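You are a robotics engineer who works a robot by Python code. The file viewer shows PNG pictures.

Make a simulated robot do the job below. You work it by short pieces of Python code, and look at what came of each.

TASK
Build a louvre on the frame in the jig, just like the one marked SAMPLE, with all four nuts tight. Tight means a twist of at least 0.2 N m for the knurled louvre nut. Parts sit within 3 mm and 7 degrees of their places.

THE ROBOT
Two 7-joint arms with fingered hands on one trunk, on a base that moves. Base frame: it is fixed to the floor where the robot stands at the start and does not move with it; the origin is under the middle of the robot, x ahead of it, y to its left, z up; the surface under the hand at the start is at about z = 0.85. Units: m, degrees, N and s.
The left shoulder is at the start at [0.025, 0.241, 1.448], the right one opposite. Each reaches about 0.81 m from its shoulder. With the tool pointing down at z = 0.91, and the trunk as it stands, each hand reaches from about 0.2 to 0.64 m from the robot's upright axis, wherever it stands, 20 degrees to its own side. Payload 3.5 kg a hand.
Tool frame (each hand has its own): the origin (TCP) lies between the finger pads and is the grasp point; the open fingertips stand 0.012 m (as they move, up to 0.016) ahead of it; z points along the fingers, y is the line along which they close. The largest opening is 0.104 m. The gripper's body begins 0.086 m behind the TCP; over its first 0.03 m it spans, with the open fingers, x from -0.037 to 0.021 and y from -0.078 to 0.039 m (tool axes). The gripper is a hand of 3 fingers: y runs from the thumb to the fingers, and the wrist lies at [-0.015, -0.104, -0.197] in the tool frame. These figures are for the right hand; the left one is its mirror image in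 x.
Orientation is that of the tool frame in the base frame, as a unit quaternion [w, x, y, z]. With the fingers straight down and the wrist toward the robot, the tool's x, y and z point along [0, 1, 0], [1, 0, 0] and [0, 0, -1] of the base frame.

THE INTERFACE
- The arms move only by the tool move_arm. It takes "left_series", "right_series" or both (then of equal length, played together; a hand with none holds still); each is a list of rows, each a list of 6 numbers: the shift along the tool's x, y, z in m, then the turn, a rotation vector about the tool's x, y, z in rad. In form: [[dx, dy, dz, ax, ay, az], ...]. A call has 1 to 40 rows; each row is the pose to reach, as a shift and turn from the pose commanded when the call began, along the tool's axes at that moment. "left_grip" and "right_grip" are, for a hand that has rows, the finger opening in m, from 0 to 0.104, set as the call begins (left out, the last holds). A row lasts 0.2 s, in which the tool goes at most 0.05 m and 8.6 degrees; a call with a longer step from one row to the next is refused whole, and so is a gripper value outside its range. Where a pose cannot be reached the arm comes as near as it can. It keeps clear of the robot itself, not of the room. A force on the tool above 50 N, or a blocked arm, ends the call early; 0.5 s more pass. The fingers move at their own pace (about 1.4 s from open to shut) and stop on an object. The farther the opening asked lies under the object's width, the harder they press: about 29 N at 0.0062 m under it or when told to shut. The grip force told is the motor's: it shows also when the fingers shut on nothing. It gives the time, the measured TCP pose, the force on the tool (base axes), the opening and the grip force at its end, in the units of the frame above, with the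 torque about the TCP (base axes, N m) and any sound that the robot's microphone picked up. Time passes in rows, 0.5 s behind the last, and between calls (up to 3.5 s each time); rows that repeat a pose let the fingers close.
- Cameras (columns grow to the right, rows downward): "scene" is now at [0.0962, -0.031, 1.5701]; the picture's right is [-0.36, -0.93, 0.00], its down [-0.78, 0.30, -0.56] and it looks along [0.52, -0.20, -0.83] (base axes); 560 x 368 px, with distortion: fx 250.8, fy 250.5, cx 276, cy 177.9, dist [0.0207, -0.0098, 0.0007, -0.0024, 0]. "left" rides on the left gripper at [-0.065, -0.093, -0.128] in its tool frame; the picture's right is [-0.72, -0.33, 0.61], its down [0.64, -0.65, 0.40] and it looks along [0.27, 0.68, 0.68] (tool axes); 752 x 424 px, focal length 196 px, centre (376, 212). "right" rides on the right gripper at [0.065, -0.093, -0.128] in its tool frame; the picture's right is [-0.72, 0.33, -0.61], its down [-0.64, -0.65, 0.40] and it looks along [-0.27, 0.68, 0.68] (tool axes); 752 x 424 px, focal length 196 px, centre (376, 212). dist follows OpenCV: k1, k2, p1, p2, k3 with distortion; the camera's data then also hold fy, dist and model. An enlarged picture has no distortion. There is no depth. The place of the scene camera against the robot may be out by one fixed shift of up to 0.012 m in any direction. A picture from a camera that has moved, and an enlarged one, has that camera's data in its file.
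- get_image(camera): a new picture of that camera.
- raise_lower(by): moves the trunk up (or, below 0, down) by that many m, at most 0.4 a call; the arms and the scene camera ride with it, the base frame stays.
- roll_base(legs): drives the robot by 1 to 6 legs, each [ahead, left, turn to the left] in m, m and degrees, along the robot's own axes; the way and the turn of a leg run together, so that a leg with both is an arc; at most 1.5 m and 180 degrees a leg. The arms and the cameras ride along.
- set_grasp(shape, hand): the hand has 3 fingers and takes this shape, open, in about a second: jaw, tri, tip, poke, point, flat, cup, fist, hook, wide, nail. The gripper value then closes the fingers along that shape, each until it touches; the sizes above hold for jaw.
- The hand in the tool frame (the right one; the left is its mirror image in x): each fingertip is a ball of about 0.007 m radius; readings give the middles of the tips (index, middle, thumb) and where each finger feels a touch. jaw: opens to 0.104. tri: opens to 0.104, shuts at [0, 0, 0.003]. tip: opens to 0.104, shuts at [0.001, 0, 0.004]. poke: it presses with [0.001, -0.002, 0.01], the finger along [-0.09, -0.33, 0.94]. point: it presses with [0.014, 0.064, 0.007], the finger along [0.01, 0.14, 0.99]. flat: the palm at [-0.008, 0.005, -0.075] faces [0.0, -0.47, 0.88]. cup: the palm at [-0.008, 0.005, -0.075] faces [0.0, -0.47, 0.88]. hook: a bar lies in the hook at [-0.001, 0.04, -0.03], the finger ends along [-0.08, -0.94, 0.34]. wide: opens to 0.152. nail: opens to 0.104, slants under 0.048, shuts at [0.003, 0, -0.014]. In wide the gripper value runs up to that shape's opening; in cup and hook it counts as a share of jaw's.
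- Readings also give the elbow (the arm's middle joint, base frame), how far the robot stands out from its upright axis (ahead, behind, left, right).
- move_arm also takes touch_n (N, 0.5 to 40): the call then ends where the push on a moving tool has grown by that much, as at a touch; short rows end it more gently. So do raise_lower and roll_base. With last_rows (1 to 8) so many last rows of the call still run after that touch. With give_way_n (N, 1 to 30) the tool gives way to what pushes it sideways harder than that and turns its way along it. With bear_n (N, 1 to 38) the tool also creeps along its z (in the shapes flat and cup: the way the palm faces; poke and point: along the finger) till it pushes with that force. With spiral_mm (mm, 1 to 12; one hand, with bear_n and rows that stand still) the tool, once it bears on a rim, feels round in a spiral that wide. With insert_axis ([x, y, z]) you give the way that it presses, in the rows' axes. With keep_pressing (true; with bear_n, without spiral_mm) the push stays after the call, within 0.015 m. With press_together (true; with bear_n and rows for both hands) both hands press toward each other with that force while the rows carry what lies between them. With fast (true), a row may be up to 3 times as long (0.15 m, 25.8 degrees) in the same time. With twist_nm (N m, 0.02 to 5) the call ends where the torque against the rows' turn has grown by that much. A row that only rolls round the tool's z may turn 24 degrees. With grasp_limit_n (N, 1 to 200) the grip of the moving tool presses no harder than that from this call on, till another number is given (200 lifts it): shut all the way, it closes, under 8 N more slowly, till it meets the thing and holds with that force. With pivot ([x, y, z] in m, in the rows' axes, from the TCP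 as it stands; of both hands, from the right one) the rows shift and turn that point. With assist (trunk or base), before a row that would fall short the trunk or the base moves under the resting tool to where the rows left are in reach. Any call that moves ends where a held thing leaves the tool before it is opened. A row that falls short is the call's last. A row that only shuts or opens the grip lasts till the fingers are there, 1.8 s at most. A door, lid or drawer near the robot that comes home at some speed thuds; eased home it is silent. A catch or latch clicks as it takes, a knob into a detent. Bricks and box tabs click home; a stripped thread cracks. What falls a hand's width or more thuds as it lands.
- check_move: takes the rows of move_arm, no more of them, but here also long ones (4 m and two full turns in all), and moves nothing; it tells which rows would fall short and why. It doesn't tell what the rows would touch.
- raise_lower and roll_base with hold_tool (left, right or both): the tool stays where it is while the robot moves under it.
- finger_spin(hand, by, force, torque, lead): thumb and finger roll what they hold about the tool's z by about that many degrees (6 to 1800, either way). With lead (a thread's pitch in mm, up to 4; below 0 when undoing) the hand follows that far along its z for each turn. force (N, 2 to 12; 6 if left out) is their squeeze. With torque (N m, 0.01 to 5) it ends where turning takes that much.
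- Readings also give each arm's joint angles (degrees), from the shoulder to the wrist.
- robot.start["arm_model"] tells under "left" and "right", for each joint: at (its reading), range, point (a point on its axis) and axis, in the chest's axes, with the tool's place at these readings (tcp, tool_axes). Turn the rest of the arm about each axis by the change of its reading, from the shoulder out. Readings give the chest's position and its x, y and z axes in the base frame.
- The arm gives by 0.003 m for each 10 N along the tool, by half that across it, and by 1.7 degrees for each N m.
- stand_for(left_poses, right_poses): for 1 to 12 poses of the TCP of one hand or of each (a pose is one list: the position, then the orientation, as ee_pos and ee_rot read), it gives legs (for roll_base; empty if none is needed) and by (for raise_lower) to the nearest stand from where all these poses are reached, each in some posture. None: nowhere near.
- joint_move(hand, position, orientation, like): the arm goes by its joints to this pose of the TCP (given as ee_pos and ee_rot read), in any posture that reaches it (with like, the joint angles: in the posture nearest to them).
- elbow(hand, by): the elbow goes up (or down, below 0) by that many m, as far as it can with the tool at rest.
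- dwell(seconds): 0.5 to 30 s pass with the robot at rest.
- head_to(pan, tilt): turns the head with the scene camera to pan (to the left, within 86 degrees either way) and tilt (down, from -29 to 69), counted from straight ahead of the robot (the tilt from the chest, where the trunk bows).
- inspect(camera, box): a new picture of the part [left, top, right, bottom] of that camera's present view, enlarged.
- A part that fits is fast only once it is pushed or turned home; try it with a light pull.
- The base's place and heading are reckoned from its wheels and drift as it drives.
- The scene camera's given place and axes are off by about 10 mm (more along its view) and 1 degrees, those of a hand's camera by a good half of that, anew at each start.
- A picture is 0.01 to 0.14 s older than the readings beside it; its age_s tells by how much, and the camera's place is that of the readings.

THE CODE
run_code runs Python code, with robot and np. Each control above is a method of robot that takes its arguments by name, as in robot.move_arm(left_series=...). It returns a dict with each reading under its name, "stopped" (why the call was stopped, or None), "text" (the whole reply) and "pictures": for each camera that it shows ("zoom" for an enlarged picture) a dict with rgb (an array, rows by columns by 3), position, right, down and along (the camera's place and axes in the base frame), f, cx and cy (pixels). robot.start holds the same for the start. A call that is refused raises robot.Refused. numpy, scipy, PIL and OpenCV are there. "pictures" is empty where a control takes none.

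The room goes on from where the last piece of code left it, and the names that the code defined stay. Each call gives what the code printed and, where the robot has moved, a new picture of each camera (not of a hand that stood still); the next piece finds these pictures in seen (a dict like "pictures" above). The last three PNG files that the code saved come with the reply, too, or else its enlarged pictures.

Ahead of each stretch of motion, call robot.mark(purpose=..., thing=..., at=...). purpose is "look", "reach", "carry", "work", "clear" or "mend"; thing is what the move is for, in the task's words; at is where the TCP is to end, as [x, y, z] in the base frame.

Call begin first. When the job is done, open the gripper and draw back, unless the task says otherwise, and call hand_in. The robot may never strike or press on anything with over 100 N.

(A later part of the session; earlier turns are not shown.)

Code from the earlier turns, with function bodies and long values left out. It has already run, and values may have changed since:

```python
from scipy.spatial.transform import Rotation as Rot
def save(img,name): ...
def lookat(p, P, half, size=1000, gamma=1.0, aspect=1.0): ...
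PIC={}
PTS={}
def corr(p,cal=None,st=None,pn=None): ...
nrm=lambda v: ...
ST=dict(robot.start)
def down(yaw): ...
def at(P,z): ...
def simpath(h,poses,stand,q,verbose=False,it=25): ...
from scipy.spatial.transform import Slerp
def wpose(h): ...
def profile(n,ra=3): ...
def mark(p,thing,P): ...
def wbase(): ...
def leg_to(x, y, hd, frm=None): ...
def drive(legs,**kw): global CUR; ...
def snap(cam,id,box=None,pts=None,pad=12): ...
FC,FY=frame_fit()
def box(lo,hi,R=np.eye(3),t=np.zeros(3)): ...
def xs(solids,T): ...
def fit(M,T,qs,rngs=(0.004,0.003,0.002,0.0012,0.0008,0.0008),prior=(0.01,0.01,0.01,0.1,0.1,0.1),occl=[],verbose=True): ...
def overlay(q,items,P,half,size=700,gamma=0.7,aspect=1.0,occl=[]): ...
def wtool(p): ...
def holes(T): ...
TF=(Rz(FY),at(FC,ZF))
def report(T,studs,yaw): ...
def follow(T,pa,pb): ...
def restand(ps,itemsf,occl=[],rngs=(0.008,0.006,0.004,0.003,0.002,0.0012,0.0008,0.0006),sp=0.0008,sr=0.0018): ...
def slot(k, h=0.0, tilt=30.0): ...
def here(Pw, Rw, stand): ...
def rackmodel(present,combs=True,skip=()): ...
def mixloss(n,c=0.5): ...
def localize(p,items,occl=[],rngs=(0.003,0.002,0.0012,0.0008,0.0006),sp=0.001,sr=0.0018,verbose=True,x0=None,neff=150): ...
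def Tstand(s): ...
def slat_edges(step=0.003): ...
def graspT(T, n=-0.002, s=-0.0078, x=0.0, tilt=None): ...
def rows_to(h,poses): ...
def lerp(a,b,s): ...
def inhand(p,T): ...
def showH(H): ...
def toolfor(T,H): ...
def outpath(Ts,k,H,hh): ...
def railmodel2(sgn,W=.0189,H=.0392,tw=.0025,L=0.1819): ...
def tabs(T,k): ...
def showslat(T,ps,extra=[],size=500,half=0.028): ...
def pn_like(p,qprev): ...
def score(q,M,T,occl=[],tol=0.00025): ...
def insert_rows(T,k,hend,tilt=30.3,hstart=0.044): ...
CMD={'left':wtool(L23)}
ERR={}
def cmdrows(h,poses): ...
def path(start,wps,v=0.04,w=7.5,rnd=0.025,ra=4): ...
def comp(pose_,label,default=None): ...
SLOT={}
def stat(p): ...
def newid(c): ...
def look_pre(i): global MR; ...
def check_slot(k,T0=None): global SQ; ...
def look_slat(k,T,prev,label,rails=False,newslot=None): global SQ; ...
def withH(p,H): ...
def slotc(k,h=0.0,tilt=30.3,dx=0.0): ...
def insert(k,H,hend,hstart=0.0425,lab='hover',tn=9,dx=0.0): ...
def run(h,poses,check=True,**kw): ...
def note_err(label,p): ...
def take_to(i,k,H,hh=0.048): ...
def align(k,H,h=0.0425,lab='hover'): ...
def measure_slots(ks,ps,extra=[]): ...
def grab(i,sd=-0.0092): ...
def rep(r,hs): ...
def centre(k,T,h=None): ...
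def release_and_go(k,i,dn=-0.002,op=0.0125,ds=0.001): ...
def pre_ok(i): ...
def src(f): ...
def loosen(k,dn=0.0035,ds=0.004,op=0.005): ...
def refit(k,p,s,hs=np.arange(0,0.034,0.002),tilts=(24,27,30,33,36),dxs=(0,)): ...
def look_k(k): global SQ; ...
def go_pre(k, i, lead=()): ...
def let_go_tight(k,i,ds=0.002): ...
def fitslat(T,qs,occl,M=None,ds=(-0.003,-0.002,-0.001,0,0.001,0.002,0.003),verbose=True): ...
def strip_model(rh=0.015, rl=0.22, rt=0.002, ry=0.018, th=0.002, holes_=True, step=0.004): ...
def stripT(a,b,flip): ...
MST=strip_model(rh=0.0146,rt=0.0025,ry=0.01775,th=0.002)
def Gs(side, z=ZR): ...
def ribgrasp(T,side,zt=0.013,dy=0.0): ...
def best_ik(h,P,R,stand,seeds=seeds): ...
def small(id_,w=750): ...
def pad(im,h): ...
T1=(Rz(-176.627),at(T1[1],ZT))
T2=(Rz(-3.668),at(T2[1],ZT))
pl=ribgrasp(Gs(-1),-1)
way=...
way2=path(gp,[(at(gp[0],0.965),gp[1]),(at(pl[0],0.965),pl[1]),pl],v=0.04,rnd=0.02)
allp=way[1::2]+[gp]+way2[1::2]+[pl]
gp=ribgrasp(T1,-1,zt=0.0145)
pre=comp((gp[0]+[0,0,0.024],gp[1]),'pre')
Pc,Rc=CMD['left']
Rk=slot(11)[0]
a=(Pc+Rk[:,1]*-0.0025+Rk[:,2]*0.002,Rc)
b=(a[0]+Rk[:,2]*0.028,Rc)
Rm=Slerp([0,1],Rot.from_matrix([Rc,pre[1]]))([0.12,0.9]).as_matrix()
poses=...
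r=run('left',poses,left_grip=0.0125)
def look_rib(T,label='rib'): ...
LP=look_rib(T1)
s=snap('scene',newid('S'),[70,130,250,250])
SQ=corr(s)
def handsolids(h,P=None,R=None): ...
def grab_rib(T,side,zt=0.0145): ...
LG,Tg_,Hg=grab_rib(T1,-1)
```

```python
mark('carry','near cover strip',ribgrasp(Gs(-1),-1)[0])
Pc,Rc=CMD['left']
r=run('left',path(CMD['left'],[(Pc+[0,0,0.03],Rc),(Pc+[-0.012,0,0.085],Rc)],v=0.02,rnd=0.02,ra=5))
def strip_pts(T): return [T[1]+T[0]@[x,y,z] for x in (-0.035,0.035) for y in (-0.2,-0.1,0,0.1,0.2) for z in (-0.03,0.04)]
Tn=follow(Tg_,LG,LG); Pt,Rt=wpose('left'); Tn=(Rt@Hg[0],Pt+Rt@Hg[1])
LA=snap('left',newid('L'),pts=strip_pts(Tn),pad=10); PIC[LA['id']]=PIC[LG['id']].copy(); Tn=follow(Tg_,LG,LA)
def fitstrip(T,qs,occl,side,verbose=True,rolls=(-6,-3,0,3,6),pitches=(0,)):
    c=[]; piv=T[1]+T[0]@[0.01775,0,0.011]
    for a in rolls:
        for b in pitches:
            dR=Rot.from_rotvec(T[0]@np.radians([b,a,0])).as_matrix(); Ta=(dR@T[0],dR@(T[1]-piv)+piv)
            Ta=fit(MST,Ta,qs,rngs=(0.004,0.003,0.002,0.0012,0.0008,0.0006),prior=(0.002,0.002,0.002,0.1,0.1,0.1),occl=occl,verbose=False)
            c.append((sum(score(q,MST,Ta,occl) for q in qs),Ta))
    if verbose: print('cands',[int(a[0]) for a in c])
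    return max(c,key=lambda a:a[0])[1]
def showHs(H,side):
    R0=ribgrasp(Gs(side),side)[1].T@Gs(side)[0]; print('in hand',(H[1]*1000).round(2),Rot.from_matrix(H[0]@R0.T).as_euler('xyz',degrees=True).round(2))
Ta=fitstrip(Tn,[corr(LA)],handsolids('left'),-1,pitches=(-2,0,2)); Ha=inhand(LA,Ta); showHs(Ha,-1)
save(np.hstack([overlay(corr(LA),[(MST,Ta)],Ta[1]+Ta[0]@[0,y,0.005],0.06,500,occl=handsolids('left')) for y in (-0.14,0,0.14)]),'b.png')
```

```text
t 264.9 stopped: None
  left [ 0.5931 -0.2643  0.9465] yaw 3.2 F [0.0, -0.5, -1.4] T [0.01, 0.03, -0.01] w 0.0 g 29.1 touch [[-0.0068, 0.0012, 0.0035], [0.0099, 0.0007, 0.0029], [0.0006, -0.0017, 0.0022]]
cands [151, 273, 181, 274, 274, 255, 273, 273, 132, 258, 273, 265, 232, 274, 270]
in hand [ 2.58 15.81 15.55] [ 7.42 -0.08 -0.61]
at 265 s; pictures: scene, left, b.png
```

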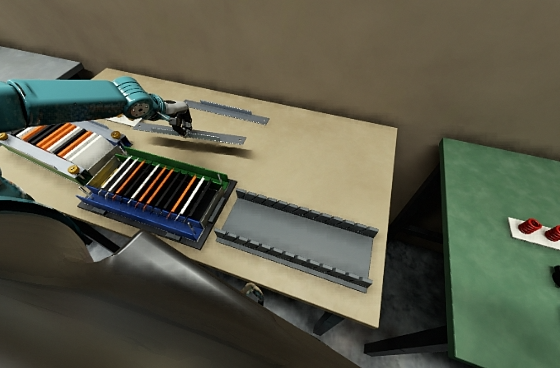

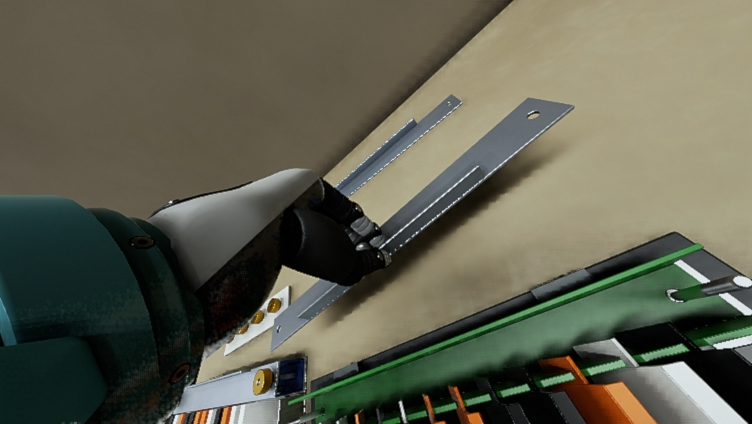

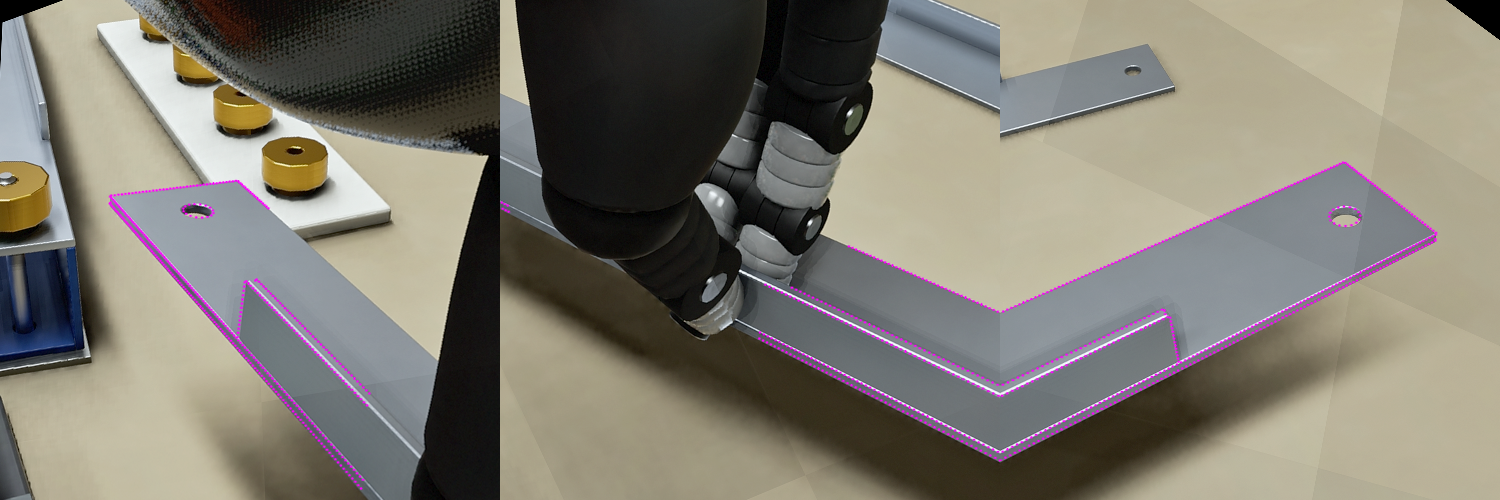

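```python
ERR['place']=ERR['hover']
goal=lambda z,H,side,lab='place',dx=0.0: comp(toolfor((Gs(side,z)[0],Gs(side,z)[1]+TF[0][:,0]*dx),H),lab)
g1=goal(0.952,Ha,-1); g2=goal(0.929,Ha,-1)
Pc,Rc=CMD['left']; m=lerp((at(Pc,g1[0][2]),Rc),g1,0.12)
poses=path(CMD['left'],[m,g1,g2],v=0.026,w=3,rnd=0.02,ra=6); poses+=[poses[-1]]; print(len(poses))
r=run('left',poses); print(ST['left_joint angles'],ST['left_elbow'])
def look_strip(T,prev,side,label='place',sbox=[70,130,250,250],show=True,extra=[]):
    global SQ
    G=Gs(side,0.91); studs=('sFL','sFR') if side>0 else ('sNL','sNR')
    p=snap('left',newid('L'),pts=[FC3+TF[0]@[side*0.08+x,y,z] for x in (-0.05,0.12) for y in (-0.2,-0.1,0,0.1,0.2) for z in (0,0.08)],pad=4)
    s=snap('scene',newid('S'),sbox)
    T=follow(T,prev,p); occ=handsolids('left')+xs(MST['solids'],T)
    localize(p,stat(p)+extra,occ,rngs=(0.004,0.003,0.002,0.0012,0.0008,0.0006)); localize(s,stat(s)+extra,occ,x0=pn_like(s,SQ),sp=0.0015); SQ=corr(s)
    note_err(label,p); T=follow(T,dict(p,id='none'),p)
    oc=handsolids('left',*wtool(p))+sum([xs(M['solids'],T_) for M,T_ in stat(p)],[])
    T=fitstrip(T,[corr(p),SQ],oc,side,rolls=(-3,0,3),pitches=(-1,0,1)); H=inhand(p,T); showHs(H,side); report(T,studs,FY+(0 if side>0 else 180))
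    if show: show_strip(T,p,s,side)
    return p,s,T,H
def show_strip(T,p,s,side,half=0.03):
    studs=('sFL','sFR') if side>0 else ('sNL','sNR')
    save(np.vstack([np.hstack([overlay(corr(u),[(MST,T)]+stat(u),PTS[k]+[0,0,0.003],half,480,aspect=0.85,occl=handsolids('left')) for k in studs]+[lookat(corr(u),PTS[studs[1]]+[0,0,0.003],half,480,0.7,0.85)['rgb']]) for u in (p,s)]),'b.png')
FC3=TF[1]
LH,SH,Th,Hh=look_strip(Ta,LA,-1)
```

```text
19
t 268.9 stopped: None
  left [ 0.3239 -0.2336  0.9436] yaw -4.1 F [-0.5, -0.8, -2.0] T [-0.07, 0.05, -0.01] w 0.0 g 28.9 touch [[-0.0056, 0.0022, 0.0035], [0.0128, 0.0009, 0.0021], [-0.0005, -0.0023, 0.0031]]
[82.2, 124.8, -137.3, 117.2, -51.1, -10.3, 124.2] [0.0357, -0.1837, 1.3526]
L125 loc n 2465 inl 0.69 [-0.5  -0.35 -1.05] [0.083 0.082 0.015]
S126 loc n 3350 inl 0.75 [-1.32 -1.05 -1.65] [0.266 0.154 0.018]
err place [ 0.24 -1.17 -0.59] [0.09 0.39 0.47]
cands [420, 440, 439, 421, 438, 439, 426, 438, 438]
in hand [ 3.86 15.18 16.28] [ 9.65  1.24 -2.92]
holes - studs (mm) [array([-9.57,  1.04, 12.72]), array([5.71, 0.55, 7.15])] angles [-0.98 -2.67  2.65]
at 269 s; pictures: scene, left, b.png
```

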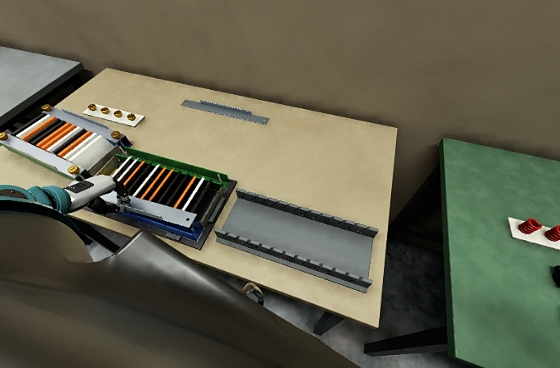

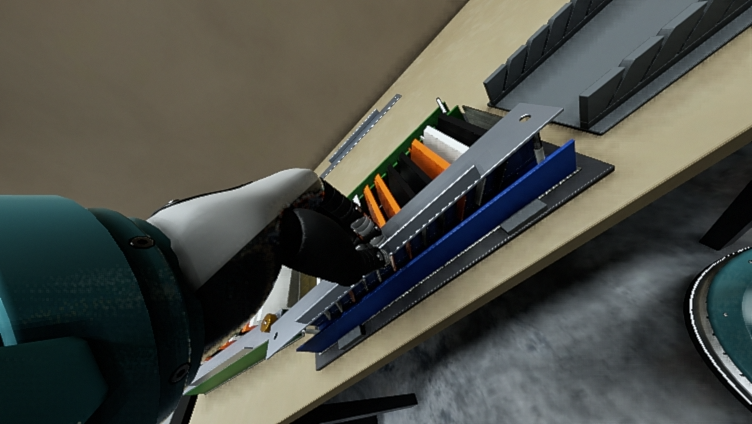

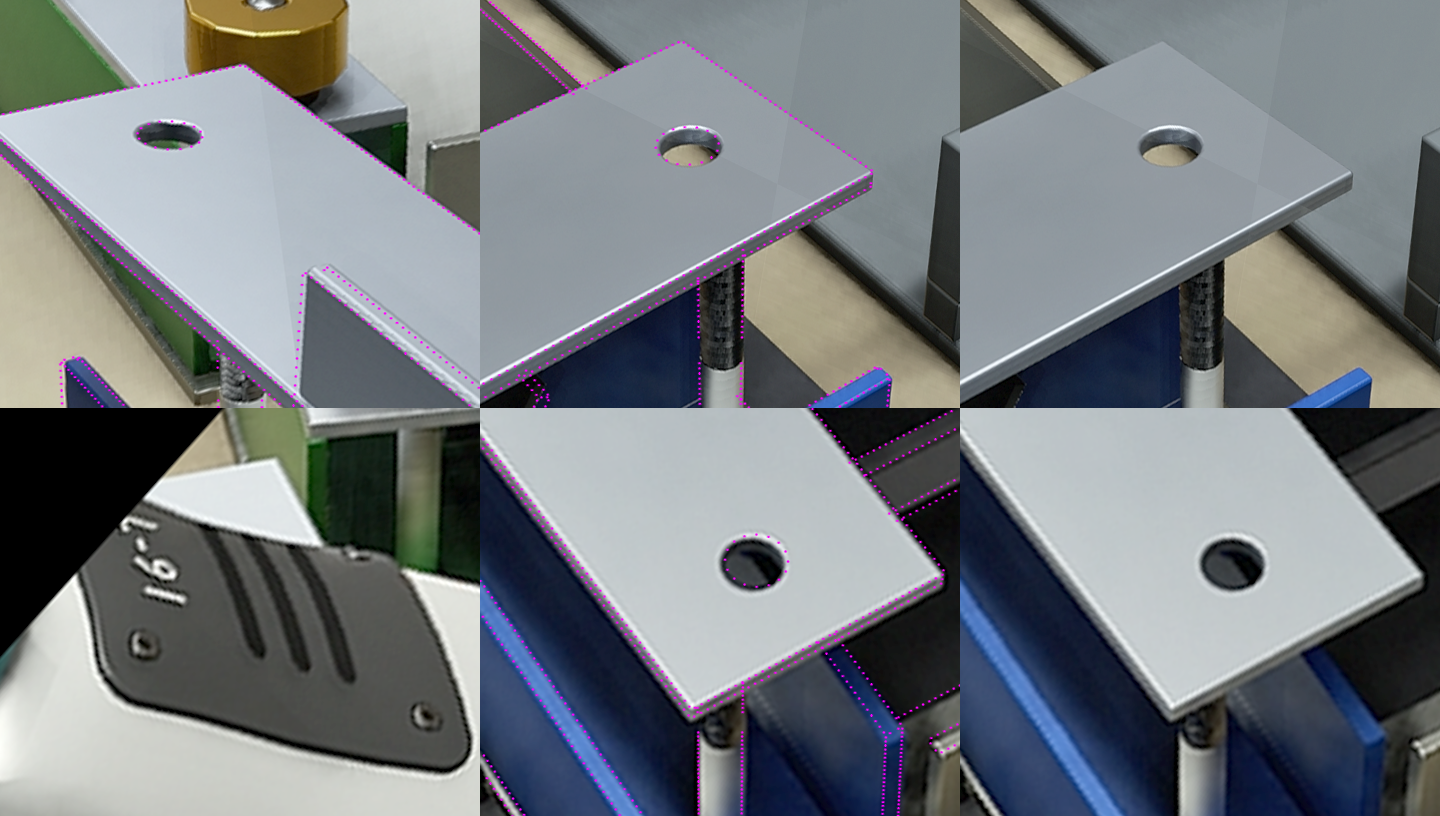

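```python
def goal(z,H,side,lab='place',dx=0.0,dz=0.0):
    # dz: how much higher the left end is than the right one
    R,t=Gs(side,z); dR=Rot.from_rotvec(TF[0][:,0]*np.arcsin(dz/0.336)).as_matrix()
    return comp(toolfor((dR@R,t+TF[0][:,0]*dx),H),lab)
g=goal(0.9232,Hh,-1,dz=0.0015)
r=run('left',[lerp(CMD['left'],g,s) for s in (0.15,0.45,0.8,1,1)])
LH2,SH2,Th2,Hh2=look_strip(Th,LH,-1)
```

```text
t 270.0 stopped: None
  left [ 0.3261 -0.2342  0.937 ] yaw -6.6 F [0.0, -0.8, -1.6] T [0.05, 0.05, 0.04] w 0.0 g 28.7 touch [[-0.006, 0.0013, 0.0028], [0.0127, 0.0014, 0.0022], [-0.0006, -0.0017, 0.0022]]
L127 loc n 2432 inl 0.67 [-0.34  0.79 -0.63] [0.216 0.116 0.065]
S128 loc n 3365 inl 0.75 [-1.27 -1.01 -1.56] [0.266 0.162 0.006]
err place [ 0.57 -0.54 -0.72] [0.21 0.23 0.45]
cands [461, 462, 466, 461, 460, 465, 463, 461, 465]
in hand [ 4.03 15.16 16.41] [ 9.64  1.23 -2.43]
holes - studs (mm) [array([1.85, 0.7 , 5.28]), array([-1.08,  0.95,  2.71])] angles [-0.46  0.18 -0.51]
at 270 s; pictures: scene, left, b.png
```

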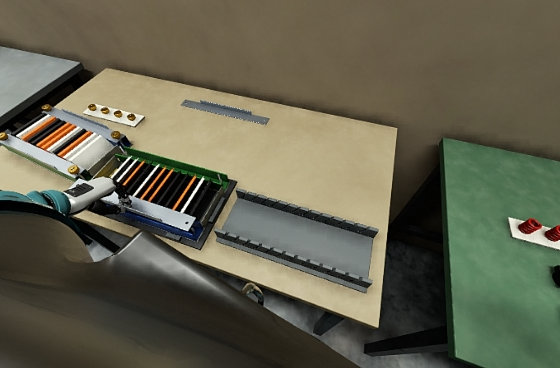

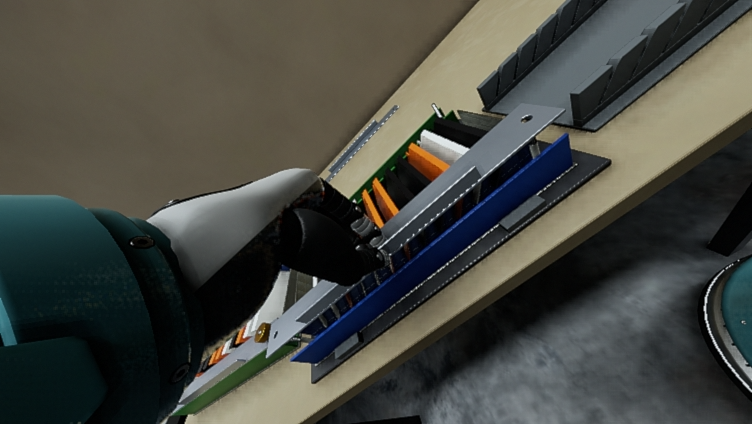

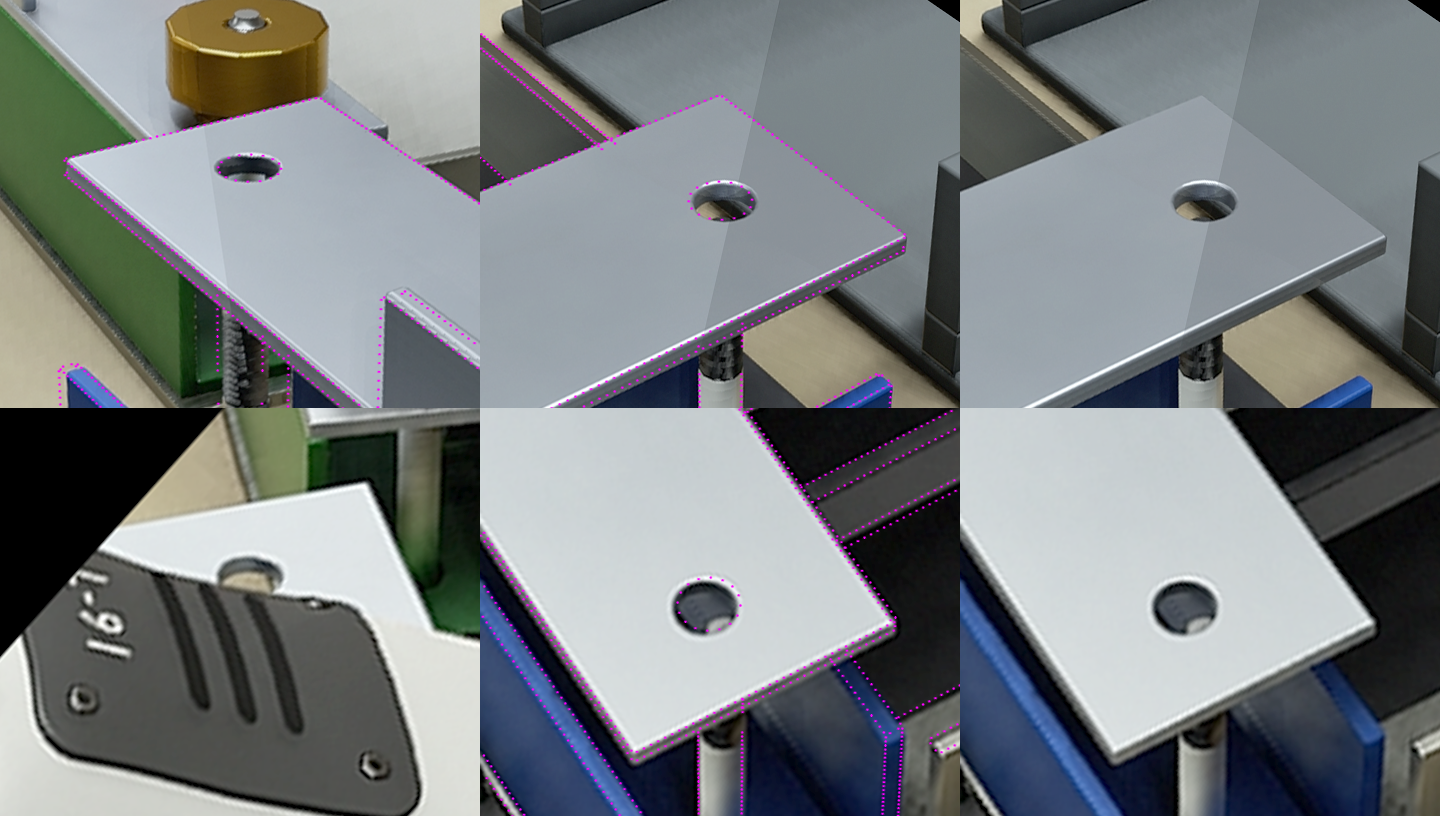

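```python
def nudge(T,dL,dR_):
    # commanded pose that moves the left hole by dL and the right hole by dR_ (world, m)
    hs=sorted(holes(T),key=lambda p:-p[1]); a=hs[0]-hs[1]; b=(hs[0]+dL)-(hs[1]+dR_); c=(hs[0]+hs[1])/2
    ax=np.cross(nrm(a),nrm(b)); dR=Rot.from_rotvec(ax).as_matrix(); Pc,Rc=CMD['left']
    return dR@(Pc-c)+c+(np.array(dL)+np.array(dR_))/2,dR@Rc
A=np.array
a=nudge(Th2,A([-1.1,-1.0,-1.0])/1000,A([1.6,-1.1,-0.7])/1000); b=(a[0]+[0,0,-0.0042],a[1])
r=run('left',[lerp(CMD['left'],a,0.6),a,lerp(a,b,0.3),lerp(a,b,0.65),b],touch_n=4)
LH3,SH3,Th3,Hh3=look_strip(Th2,LH2,-1)
```

```text
t 271.4 stopped: None
  left [ 0.3274 -0.2349  0.9312] yaw -6.5 F [-0.2, -0.1, -0.6] T [0.01, 0.02, 0.04] w 0.0 g 28.8 touch [[-0.0066, 0.003, 0.0035], [0.0112, 0.0013, 0.0029], [0.0004, -0.0021, 0.0035]]
L129 loc n 2326 inl 0.68 [-0.81  0.48  0.1 ] [0.114 0.051 0.022]
S130 loc n 3382 inl 0.76 [-1.35 -1.   -1.49] [0.264 0.164 0.005]
err place [ 1.06 -0.79 -0.23] [0.26 0.13 0.17]
cands [469, 469, 469, 467, 468, 469, 470, 467, 468]
in hand [ 4.18 15.13 16.36] [ 9.63  1.25 -2.5 ]
holes - studs (mm) [array([ 1.87, -0.47,  0.82]), array([ 0.4 , -0.32, -1.81])] angles [-0.47  0.29 -0.26]
at 271 s; pictures: scene, left, b.png
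```

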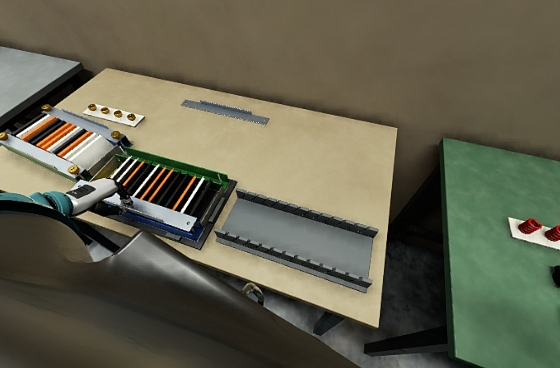

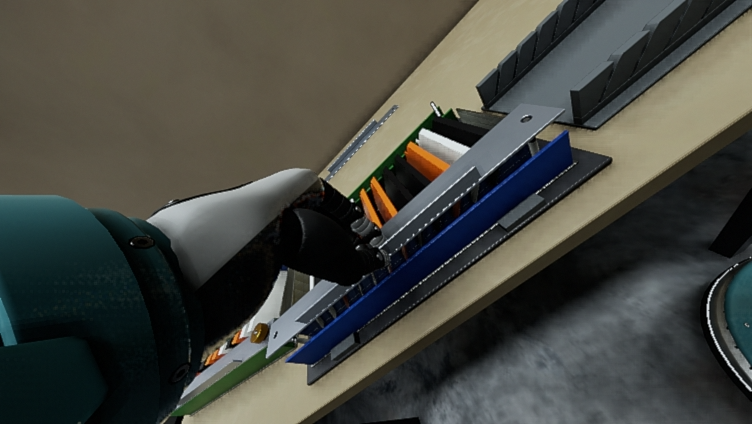

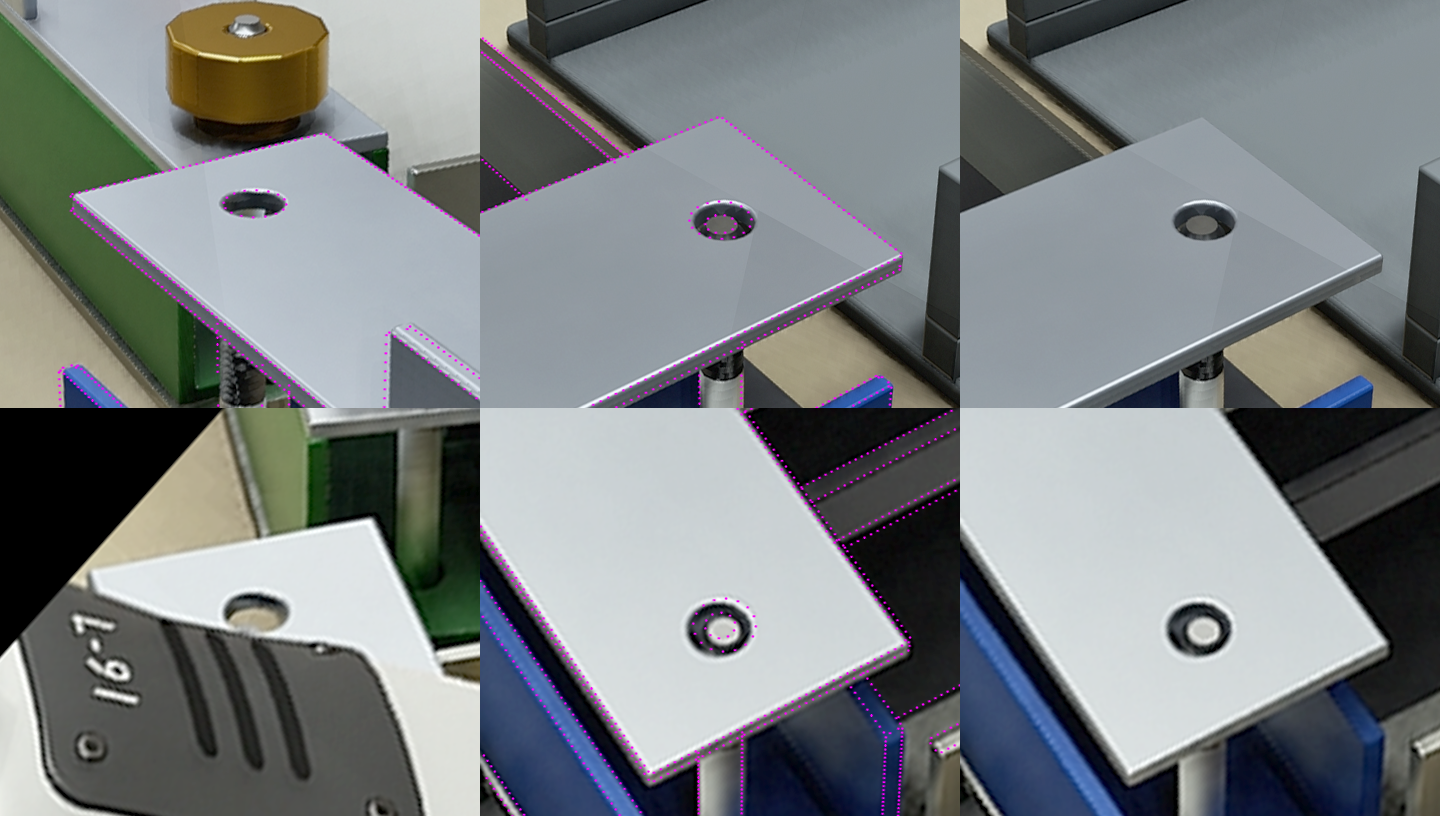

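```python
a=nudge(Th3,A([-1.7,0.1,-0.2])/1000,A([0.0,0.1,-0.2])/1000); b=nudge(Th3,A([-1.8,0.1,-7.2])/1000,A([0.0,0.1,-4.8])/1000)
r=run('left',[a,lerp(a,b,0.1),lerp(a,b,0.35),lerp(a,b,0.7),b],touch_n=4)
LH4,SH4,Th4,Hh4=look_strip(Th3,LH3,-1)
```

```text
t 272.7 stopped: None
  left [ 0.3253 -0.2357  0.926 ] yaw -6.0 F [0.2, -0.5, -1.0] T [0.03, 0.02, 0.03] w 0.0 g 29.6 touch [[-0.0056, 0.0003, 0.0024], [0.0119, 0.0008, 0.0022], [0.0018, -0.0021, 0.0031]]
L131 loc n 2130 inl 0.67 [-0.77  0.21  0.06] [0.122 0.046 0.018]
S132 loc n 3420 inl 0.75 [-1.2  -0.91 -1.46] [0.258 0.168 0.005]
err place [ 1.76 -0.72  0.5 ] [0.18 0.   0.47]
cands [463, 464, 464, 463, 464, 463, 463, 464, 464]
in hand [ 4.7  14.86 16.41] [ 9.83  1.29 -2.51]
holes - studs (mm) [array([-0.36,  0.42, -5.81]), array([ 1.87,  0.34, -5.85])] angles [-0.03  0.22  0.37]
at 273 s; pictures: scene, left, b.png
```

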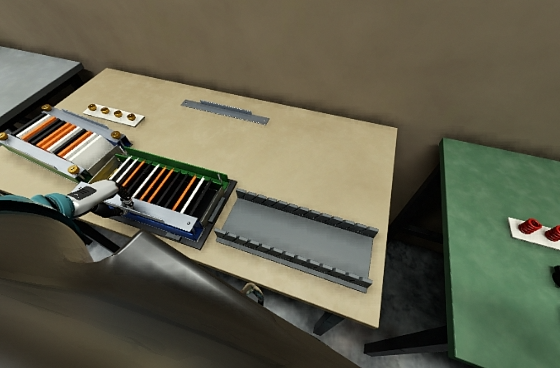

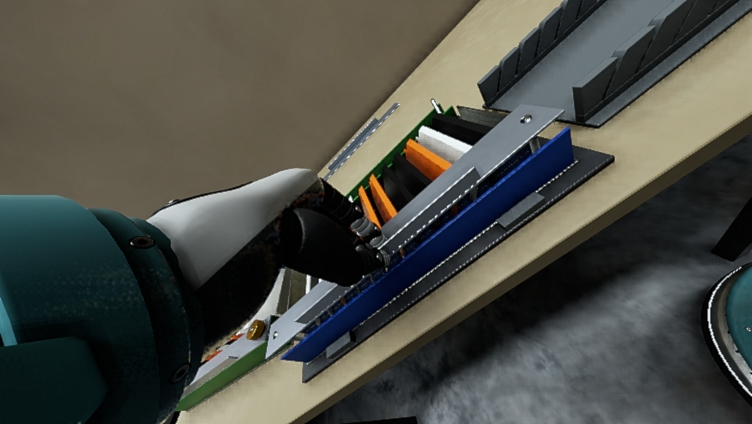

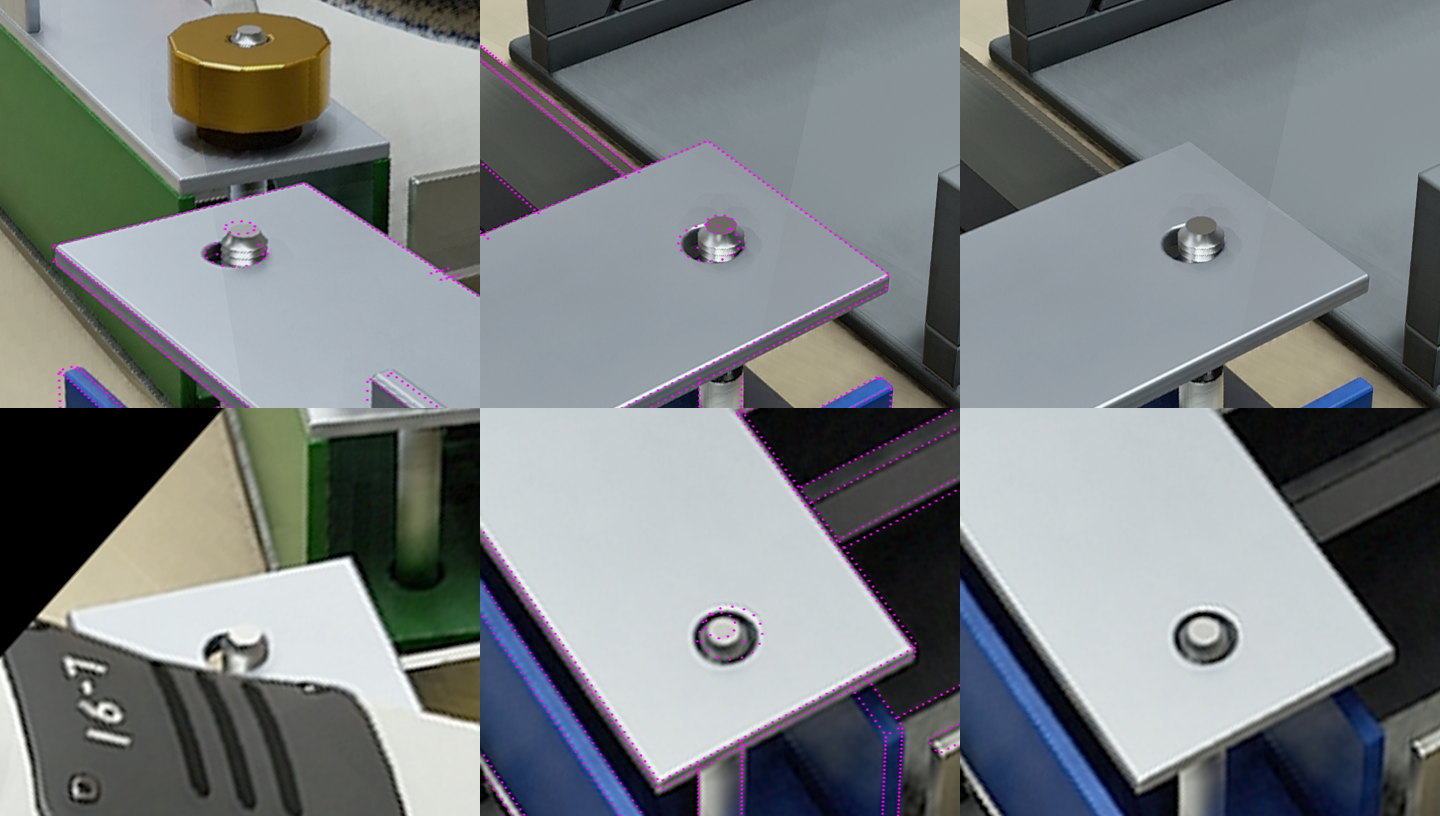

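```python
a=nudge(Th4,A([0.4,-0.5,-1.0])/1000,A([-1.3,-0.5,-1.0])/1000); b=(a[0]+[0,0,-0.0165],a[1])
r=run('left',[a]+[lerp(a,b,s) for s in (0.15,0.33,0.51,0.68,0.82,0.92,1.0)],touch_n=5)
LH5,SH5,Th5,Hh5=look_strip(Th4,LH4,-1,show=False)
def show_strip2(T,p,s,side):
    save(np.vstack([np.hstack([overlay(corr(u),[(MST,T)]+stat(u),T[1]+TF[0]@[0,y,0.003],0.05,500,aspect=0.85,occl=handsolids('left')) for y in (0.15,-0.06,-0.15)]) for u in (p,s)]),'b.png')
show_strip2(Th5,LH5,SH5,-1); print(Th5[1])
```

```text
t 275.0 stopped: stopped in row 8 (left hand): the force on the tool changed by as much as was asked; the commanded pose now lies on the row's line, as far along as the tool got
  left [ 0.3256 -0.2335  0.9128] yaw -6.5 F [1.5, 1.1, -0.1] T [0.02, 0.0, 0.01] w 0.0 g 29.0 touch [[-0.0064, 0.0004, 0.0028], [0.0128, 0.0007, 0.002], [0.0013, -0.0025, 0.0034]]
L133 loc n 1775 inl 0.71 [ 0.59  1.84 -0.66] [ 0.077 -0.026  0.112]
S134 loc n 3645 inl 0.76 [-1.12 -0.75 -0.68] [ 0.213  0.181 -0.005]
command reset
err place [ 1.76 -0.72  0.5 ] [ 0.1  -0.15  0.16]
cands [422, 442, 434, 424, 433, 426, 434, 437, 433]
in hand [ 4.44 14.39 15.84] [ 9.97  1.32 -2.68]
holes - studs (mm) [array([  0.23,   0.49, -21.17]), array([ -0.06,   0.55, -20.81])] angles [ 0.04  0.23 -0.06]
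[ 0.3427 -0.2304  0.898 ]
at 275 s; pictures: scene, left, b.png
```

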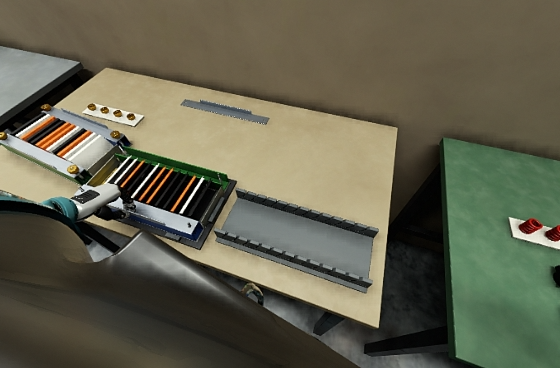

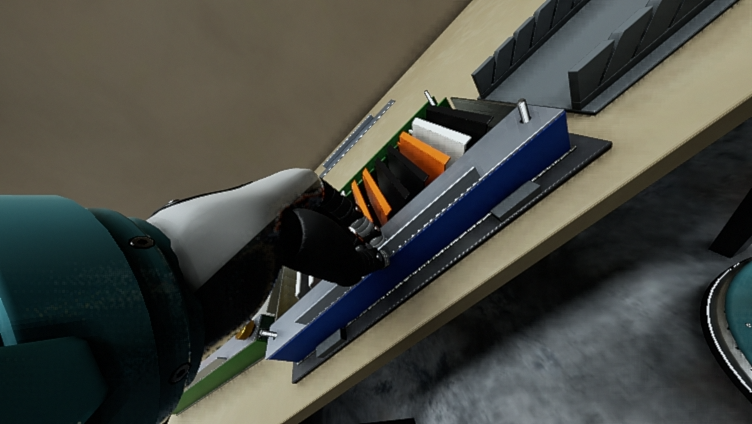

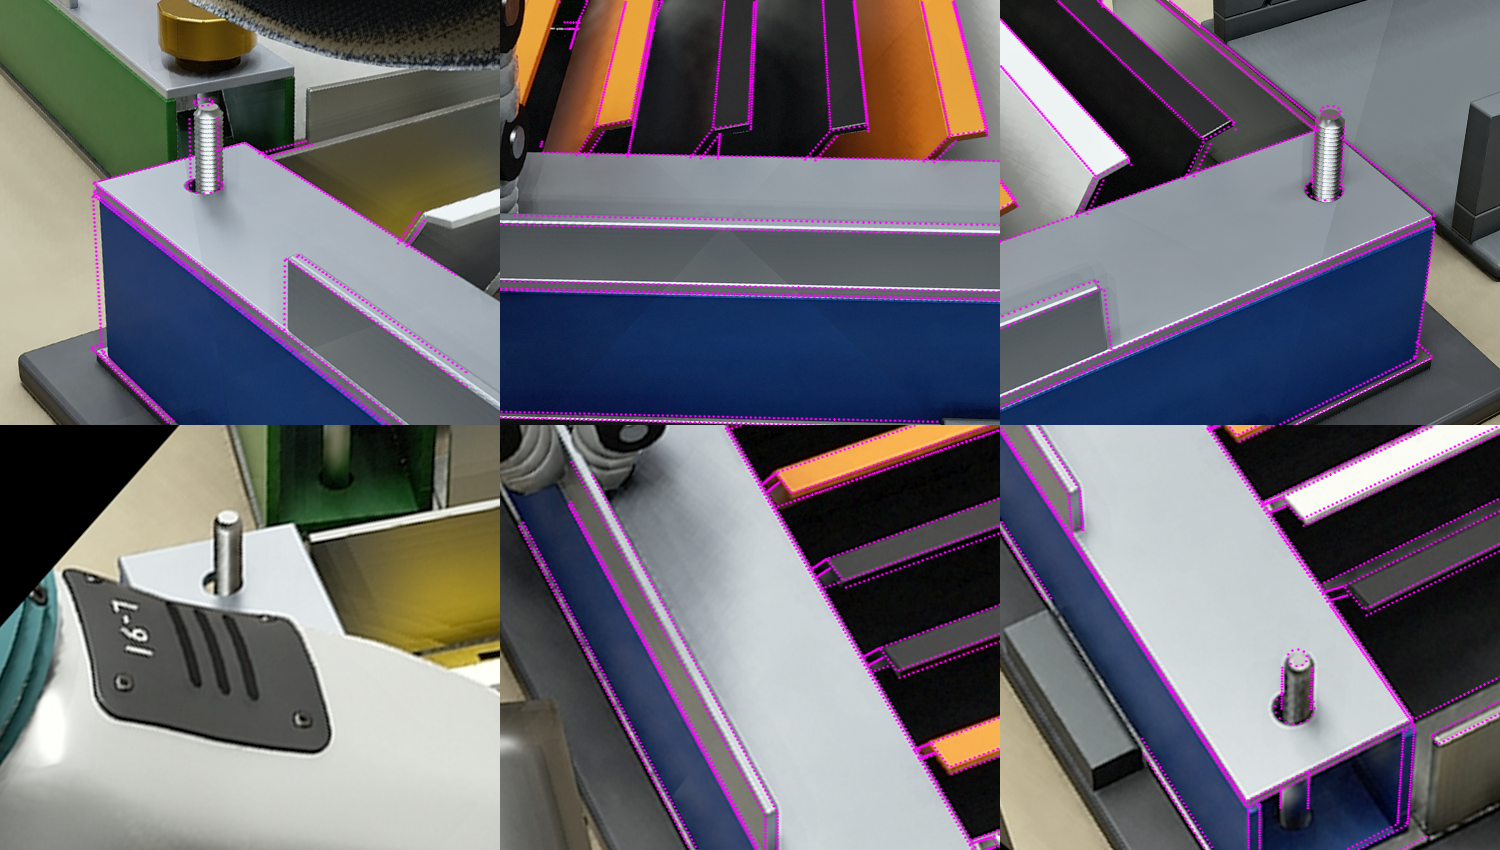

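```python
TS1=(Gs(-1)[0],at(Th5[1],0.8975))
_stat0=stat
STRIPS=[(MST,TS1)]
def stat(p): return _stat0(p)+STRIPS
SF=(0.118,-0.25,-35.0)
gp=ribgrasp(T2,1,zt=0.0145); tgt=here(gp[0]+[-0.01,0,0.085],gp[1],SF); print(tgt[0],np.degrees(np.arctan2(tgt[1][1,1],tgt[1][0,1])))
Pc,Rc=CMD['left']; a=(Pc+[0.0003,0,0.0012],Rc)
poses=[a,a,a]+path(a,[(a[0]+[0,0,0.03],Rc),(at(a[0]+[0.03,-0.015,0],0.985),Rc),(at(tgt[0]+[-0.1,0.06,0],0.98),tgt[1]),tgt],v=0.04,rnd=0.03,ra=4)
print(len(poses)); w,e,o=simpath('left',poses,wbase()+(1.348,),np.array(ST['left_joint angles'])); print(w,e,o[-1].round())
mark('clear','near cover strip',tgt[0])
r=run('left',poses,left_grip=0.0125); print(ST['left_joint angles'],ST['left_elbow'])
s=snap('scene',newid('S'),[70,130,250,250]); localize(s,stat(s),handsolids('left'),x0=pn_like(s,SQ),sp=0.0015); SQ=corr(s)
save(overlay(corr(s),stat(s),TF[1]+[-0.02,0,0.03],0.2,1400,aspect=0.7),'c.png')
```

```text
[ 0.7025 -0.4716  0.947 ] 16.404161549837454
20
0.0 0.0034594385389284873 [ 58.  43. -70.  66.  34. -57.  67.]
t 279.4 stopped: None
  left [ 0.7041 -0.4724  0.9475] yaw 16.7 F [-0.2, -0.3, -0.2] T [-0.02, 0.0, 0.02] w 0.0122 g 0.0 touch None
[58.9, 41.6, -69.4, 64.8, 34.4, -58.0, 66.0] [0.3681, -0.355, 1.2226]
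S135 loc n 4675 inl 0.74 [-1.33 -0.71 -0.94] [0.222 0.168 0.002]
at 279 s; pictures: scene, left, c.png
```

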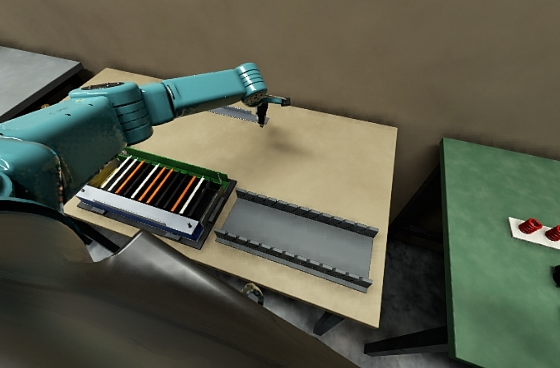

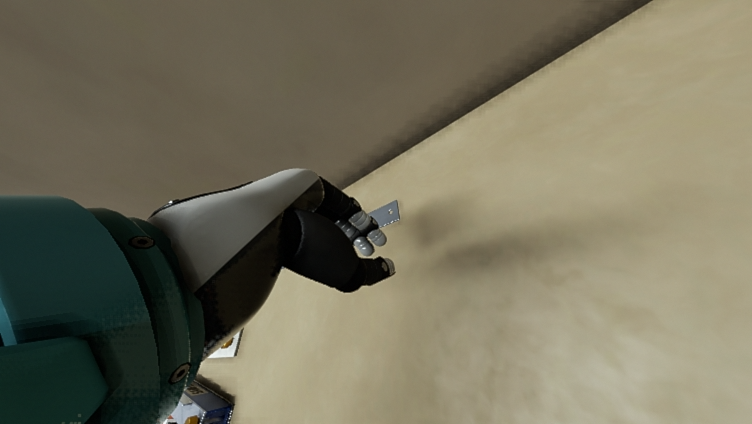

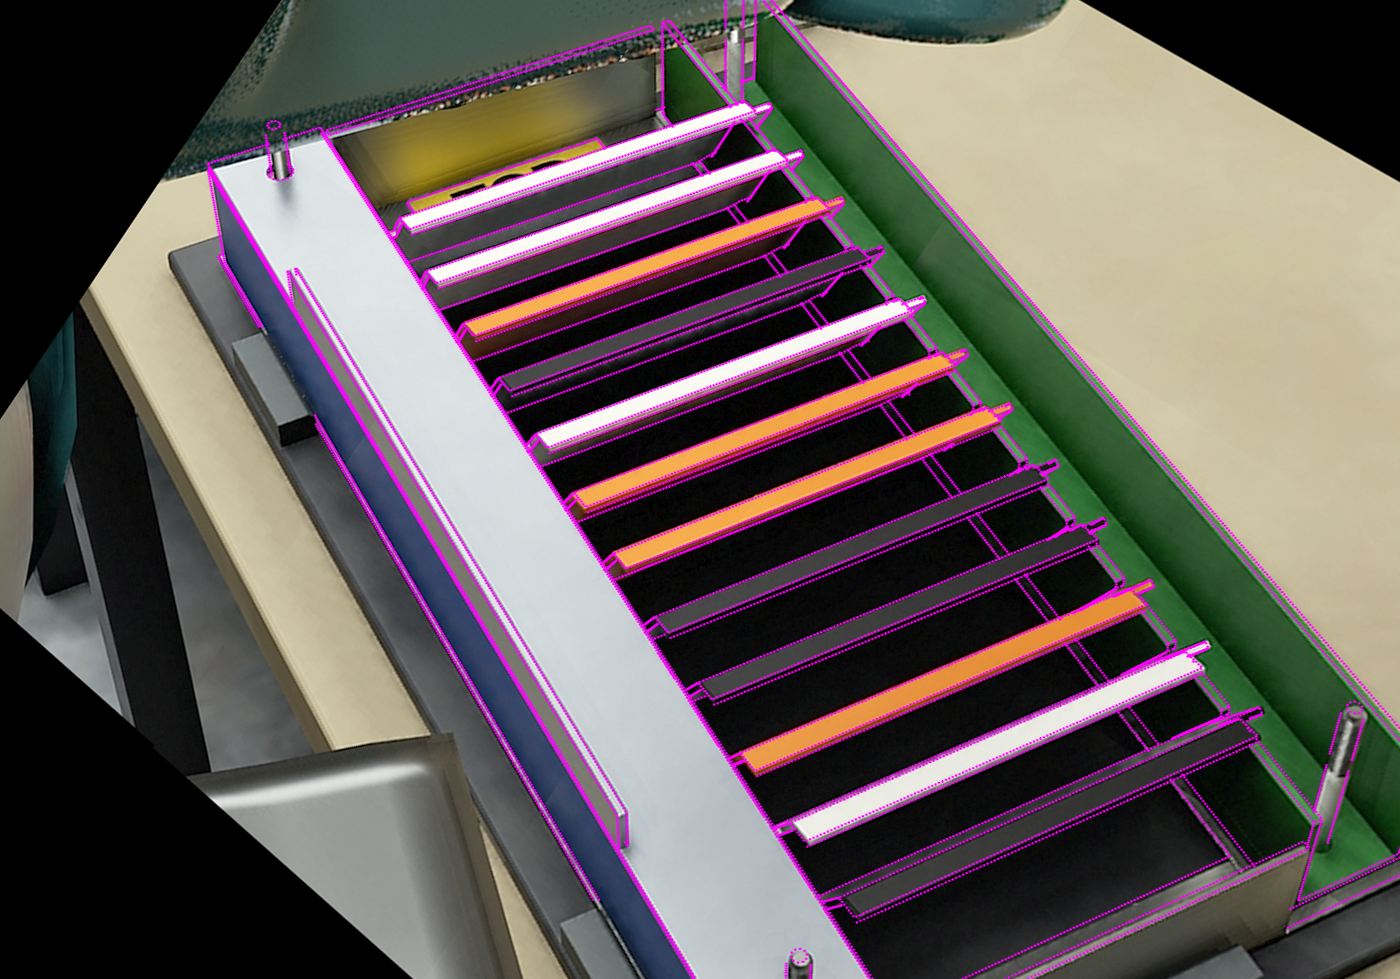

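```python
leg=leg_to(*SF); print(leg)
mark('reach','far cover strip',gp[0])
r=drive([leg])
pic=robot.get_image(camera='scene')['pictures']['scene']
s=snap('scene',newid('S'),pts=[TF[1]+TF[0]@[x,y,z] for x in (-0.12,0.12) for y in (-0.2,0.2) for z in (0,0.06)]+[T2[1]+T2[0]@[x,y,0] for x in (-0.03,0.03) for y in (-0.19,0.19)],pad=8)
p=snap('left',newid('L'),pts=[T2[1]+T2[0]@[x,y,z] for x in (-0.03,0.03) for y in (-0.19,-0.1,0,0.1,0.19) for z in (0,0.04)],pad=10)
LP,SP=p,s
restand([s,p],lambda u: stat(u)+[(MST,T2)],handsolids('left'))
print(wbase())
save(overlay(corr(s),stat(s)+[(MST,T2)],TF[1]+[0.1,0,0.03],0.32,1200,aspect=0.9),'c.png')
save(np.hstack([overlay(corr(p),[(MST,T2)],T2[1]+T2[0]@[0,y,0.005],0.06,500,occl=handsolids('left')) for y in (0.14,0,-0.14)]),'b.png')
```

```text
[-0.10338327101469685, 0.4466565044437251, -20.172161549837455]
t 282.3 stopped: None
  left [ 0.8353 -0.2745  0.949 ] yaw -3.4 F [-0.7, -0.5, 0.2] T [0.02, 0.03, 0.01] w 0.0122 g 0.1 touch None
  right [ 0.2053 -0.7542  1.0769] yaw 17.5 F [-0.4, 0.1, 0.1] T [0.01, -0.01, 0.01] w 0.0695 g 0.0 touch None
base [  0.1177  -0.2516 -35.2278] chest [0.1331, -0.2629, 1.3469]
stand 5 [-5.94 -0.92] 0.149
  S136 4311 inl 0.75 [ 0.14 -0.1  -0.78] [ 0.091 -0.074 -0.01 ]
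  L137 469 inl 0.84 [-0.16  0.09 -0.67] [ 0.007 -0.074  0.002]
(np.float64(0.11441162552821119), np.float64(-0.2532128231046893), np.float64(-35.15116733194177))
at 282 s; pictures: scene, right, left, c.png, b.png
```

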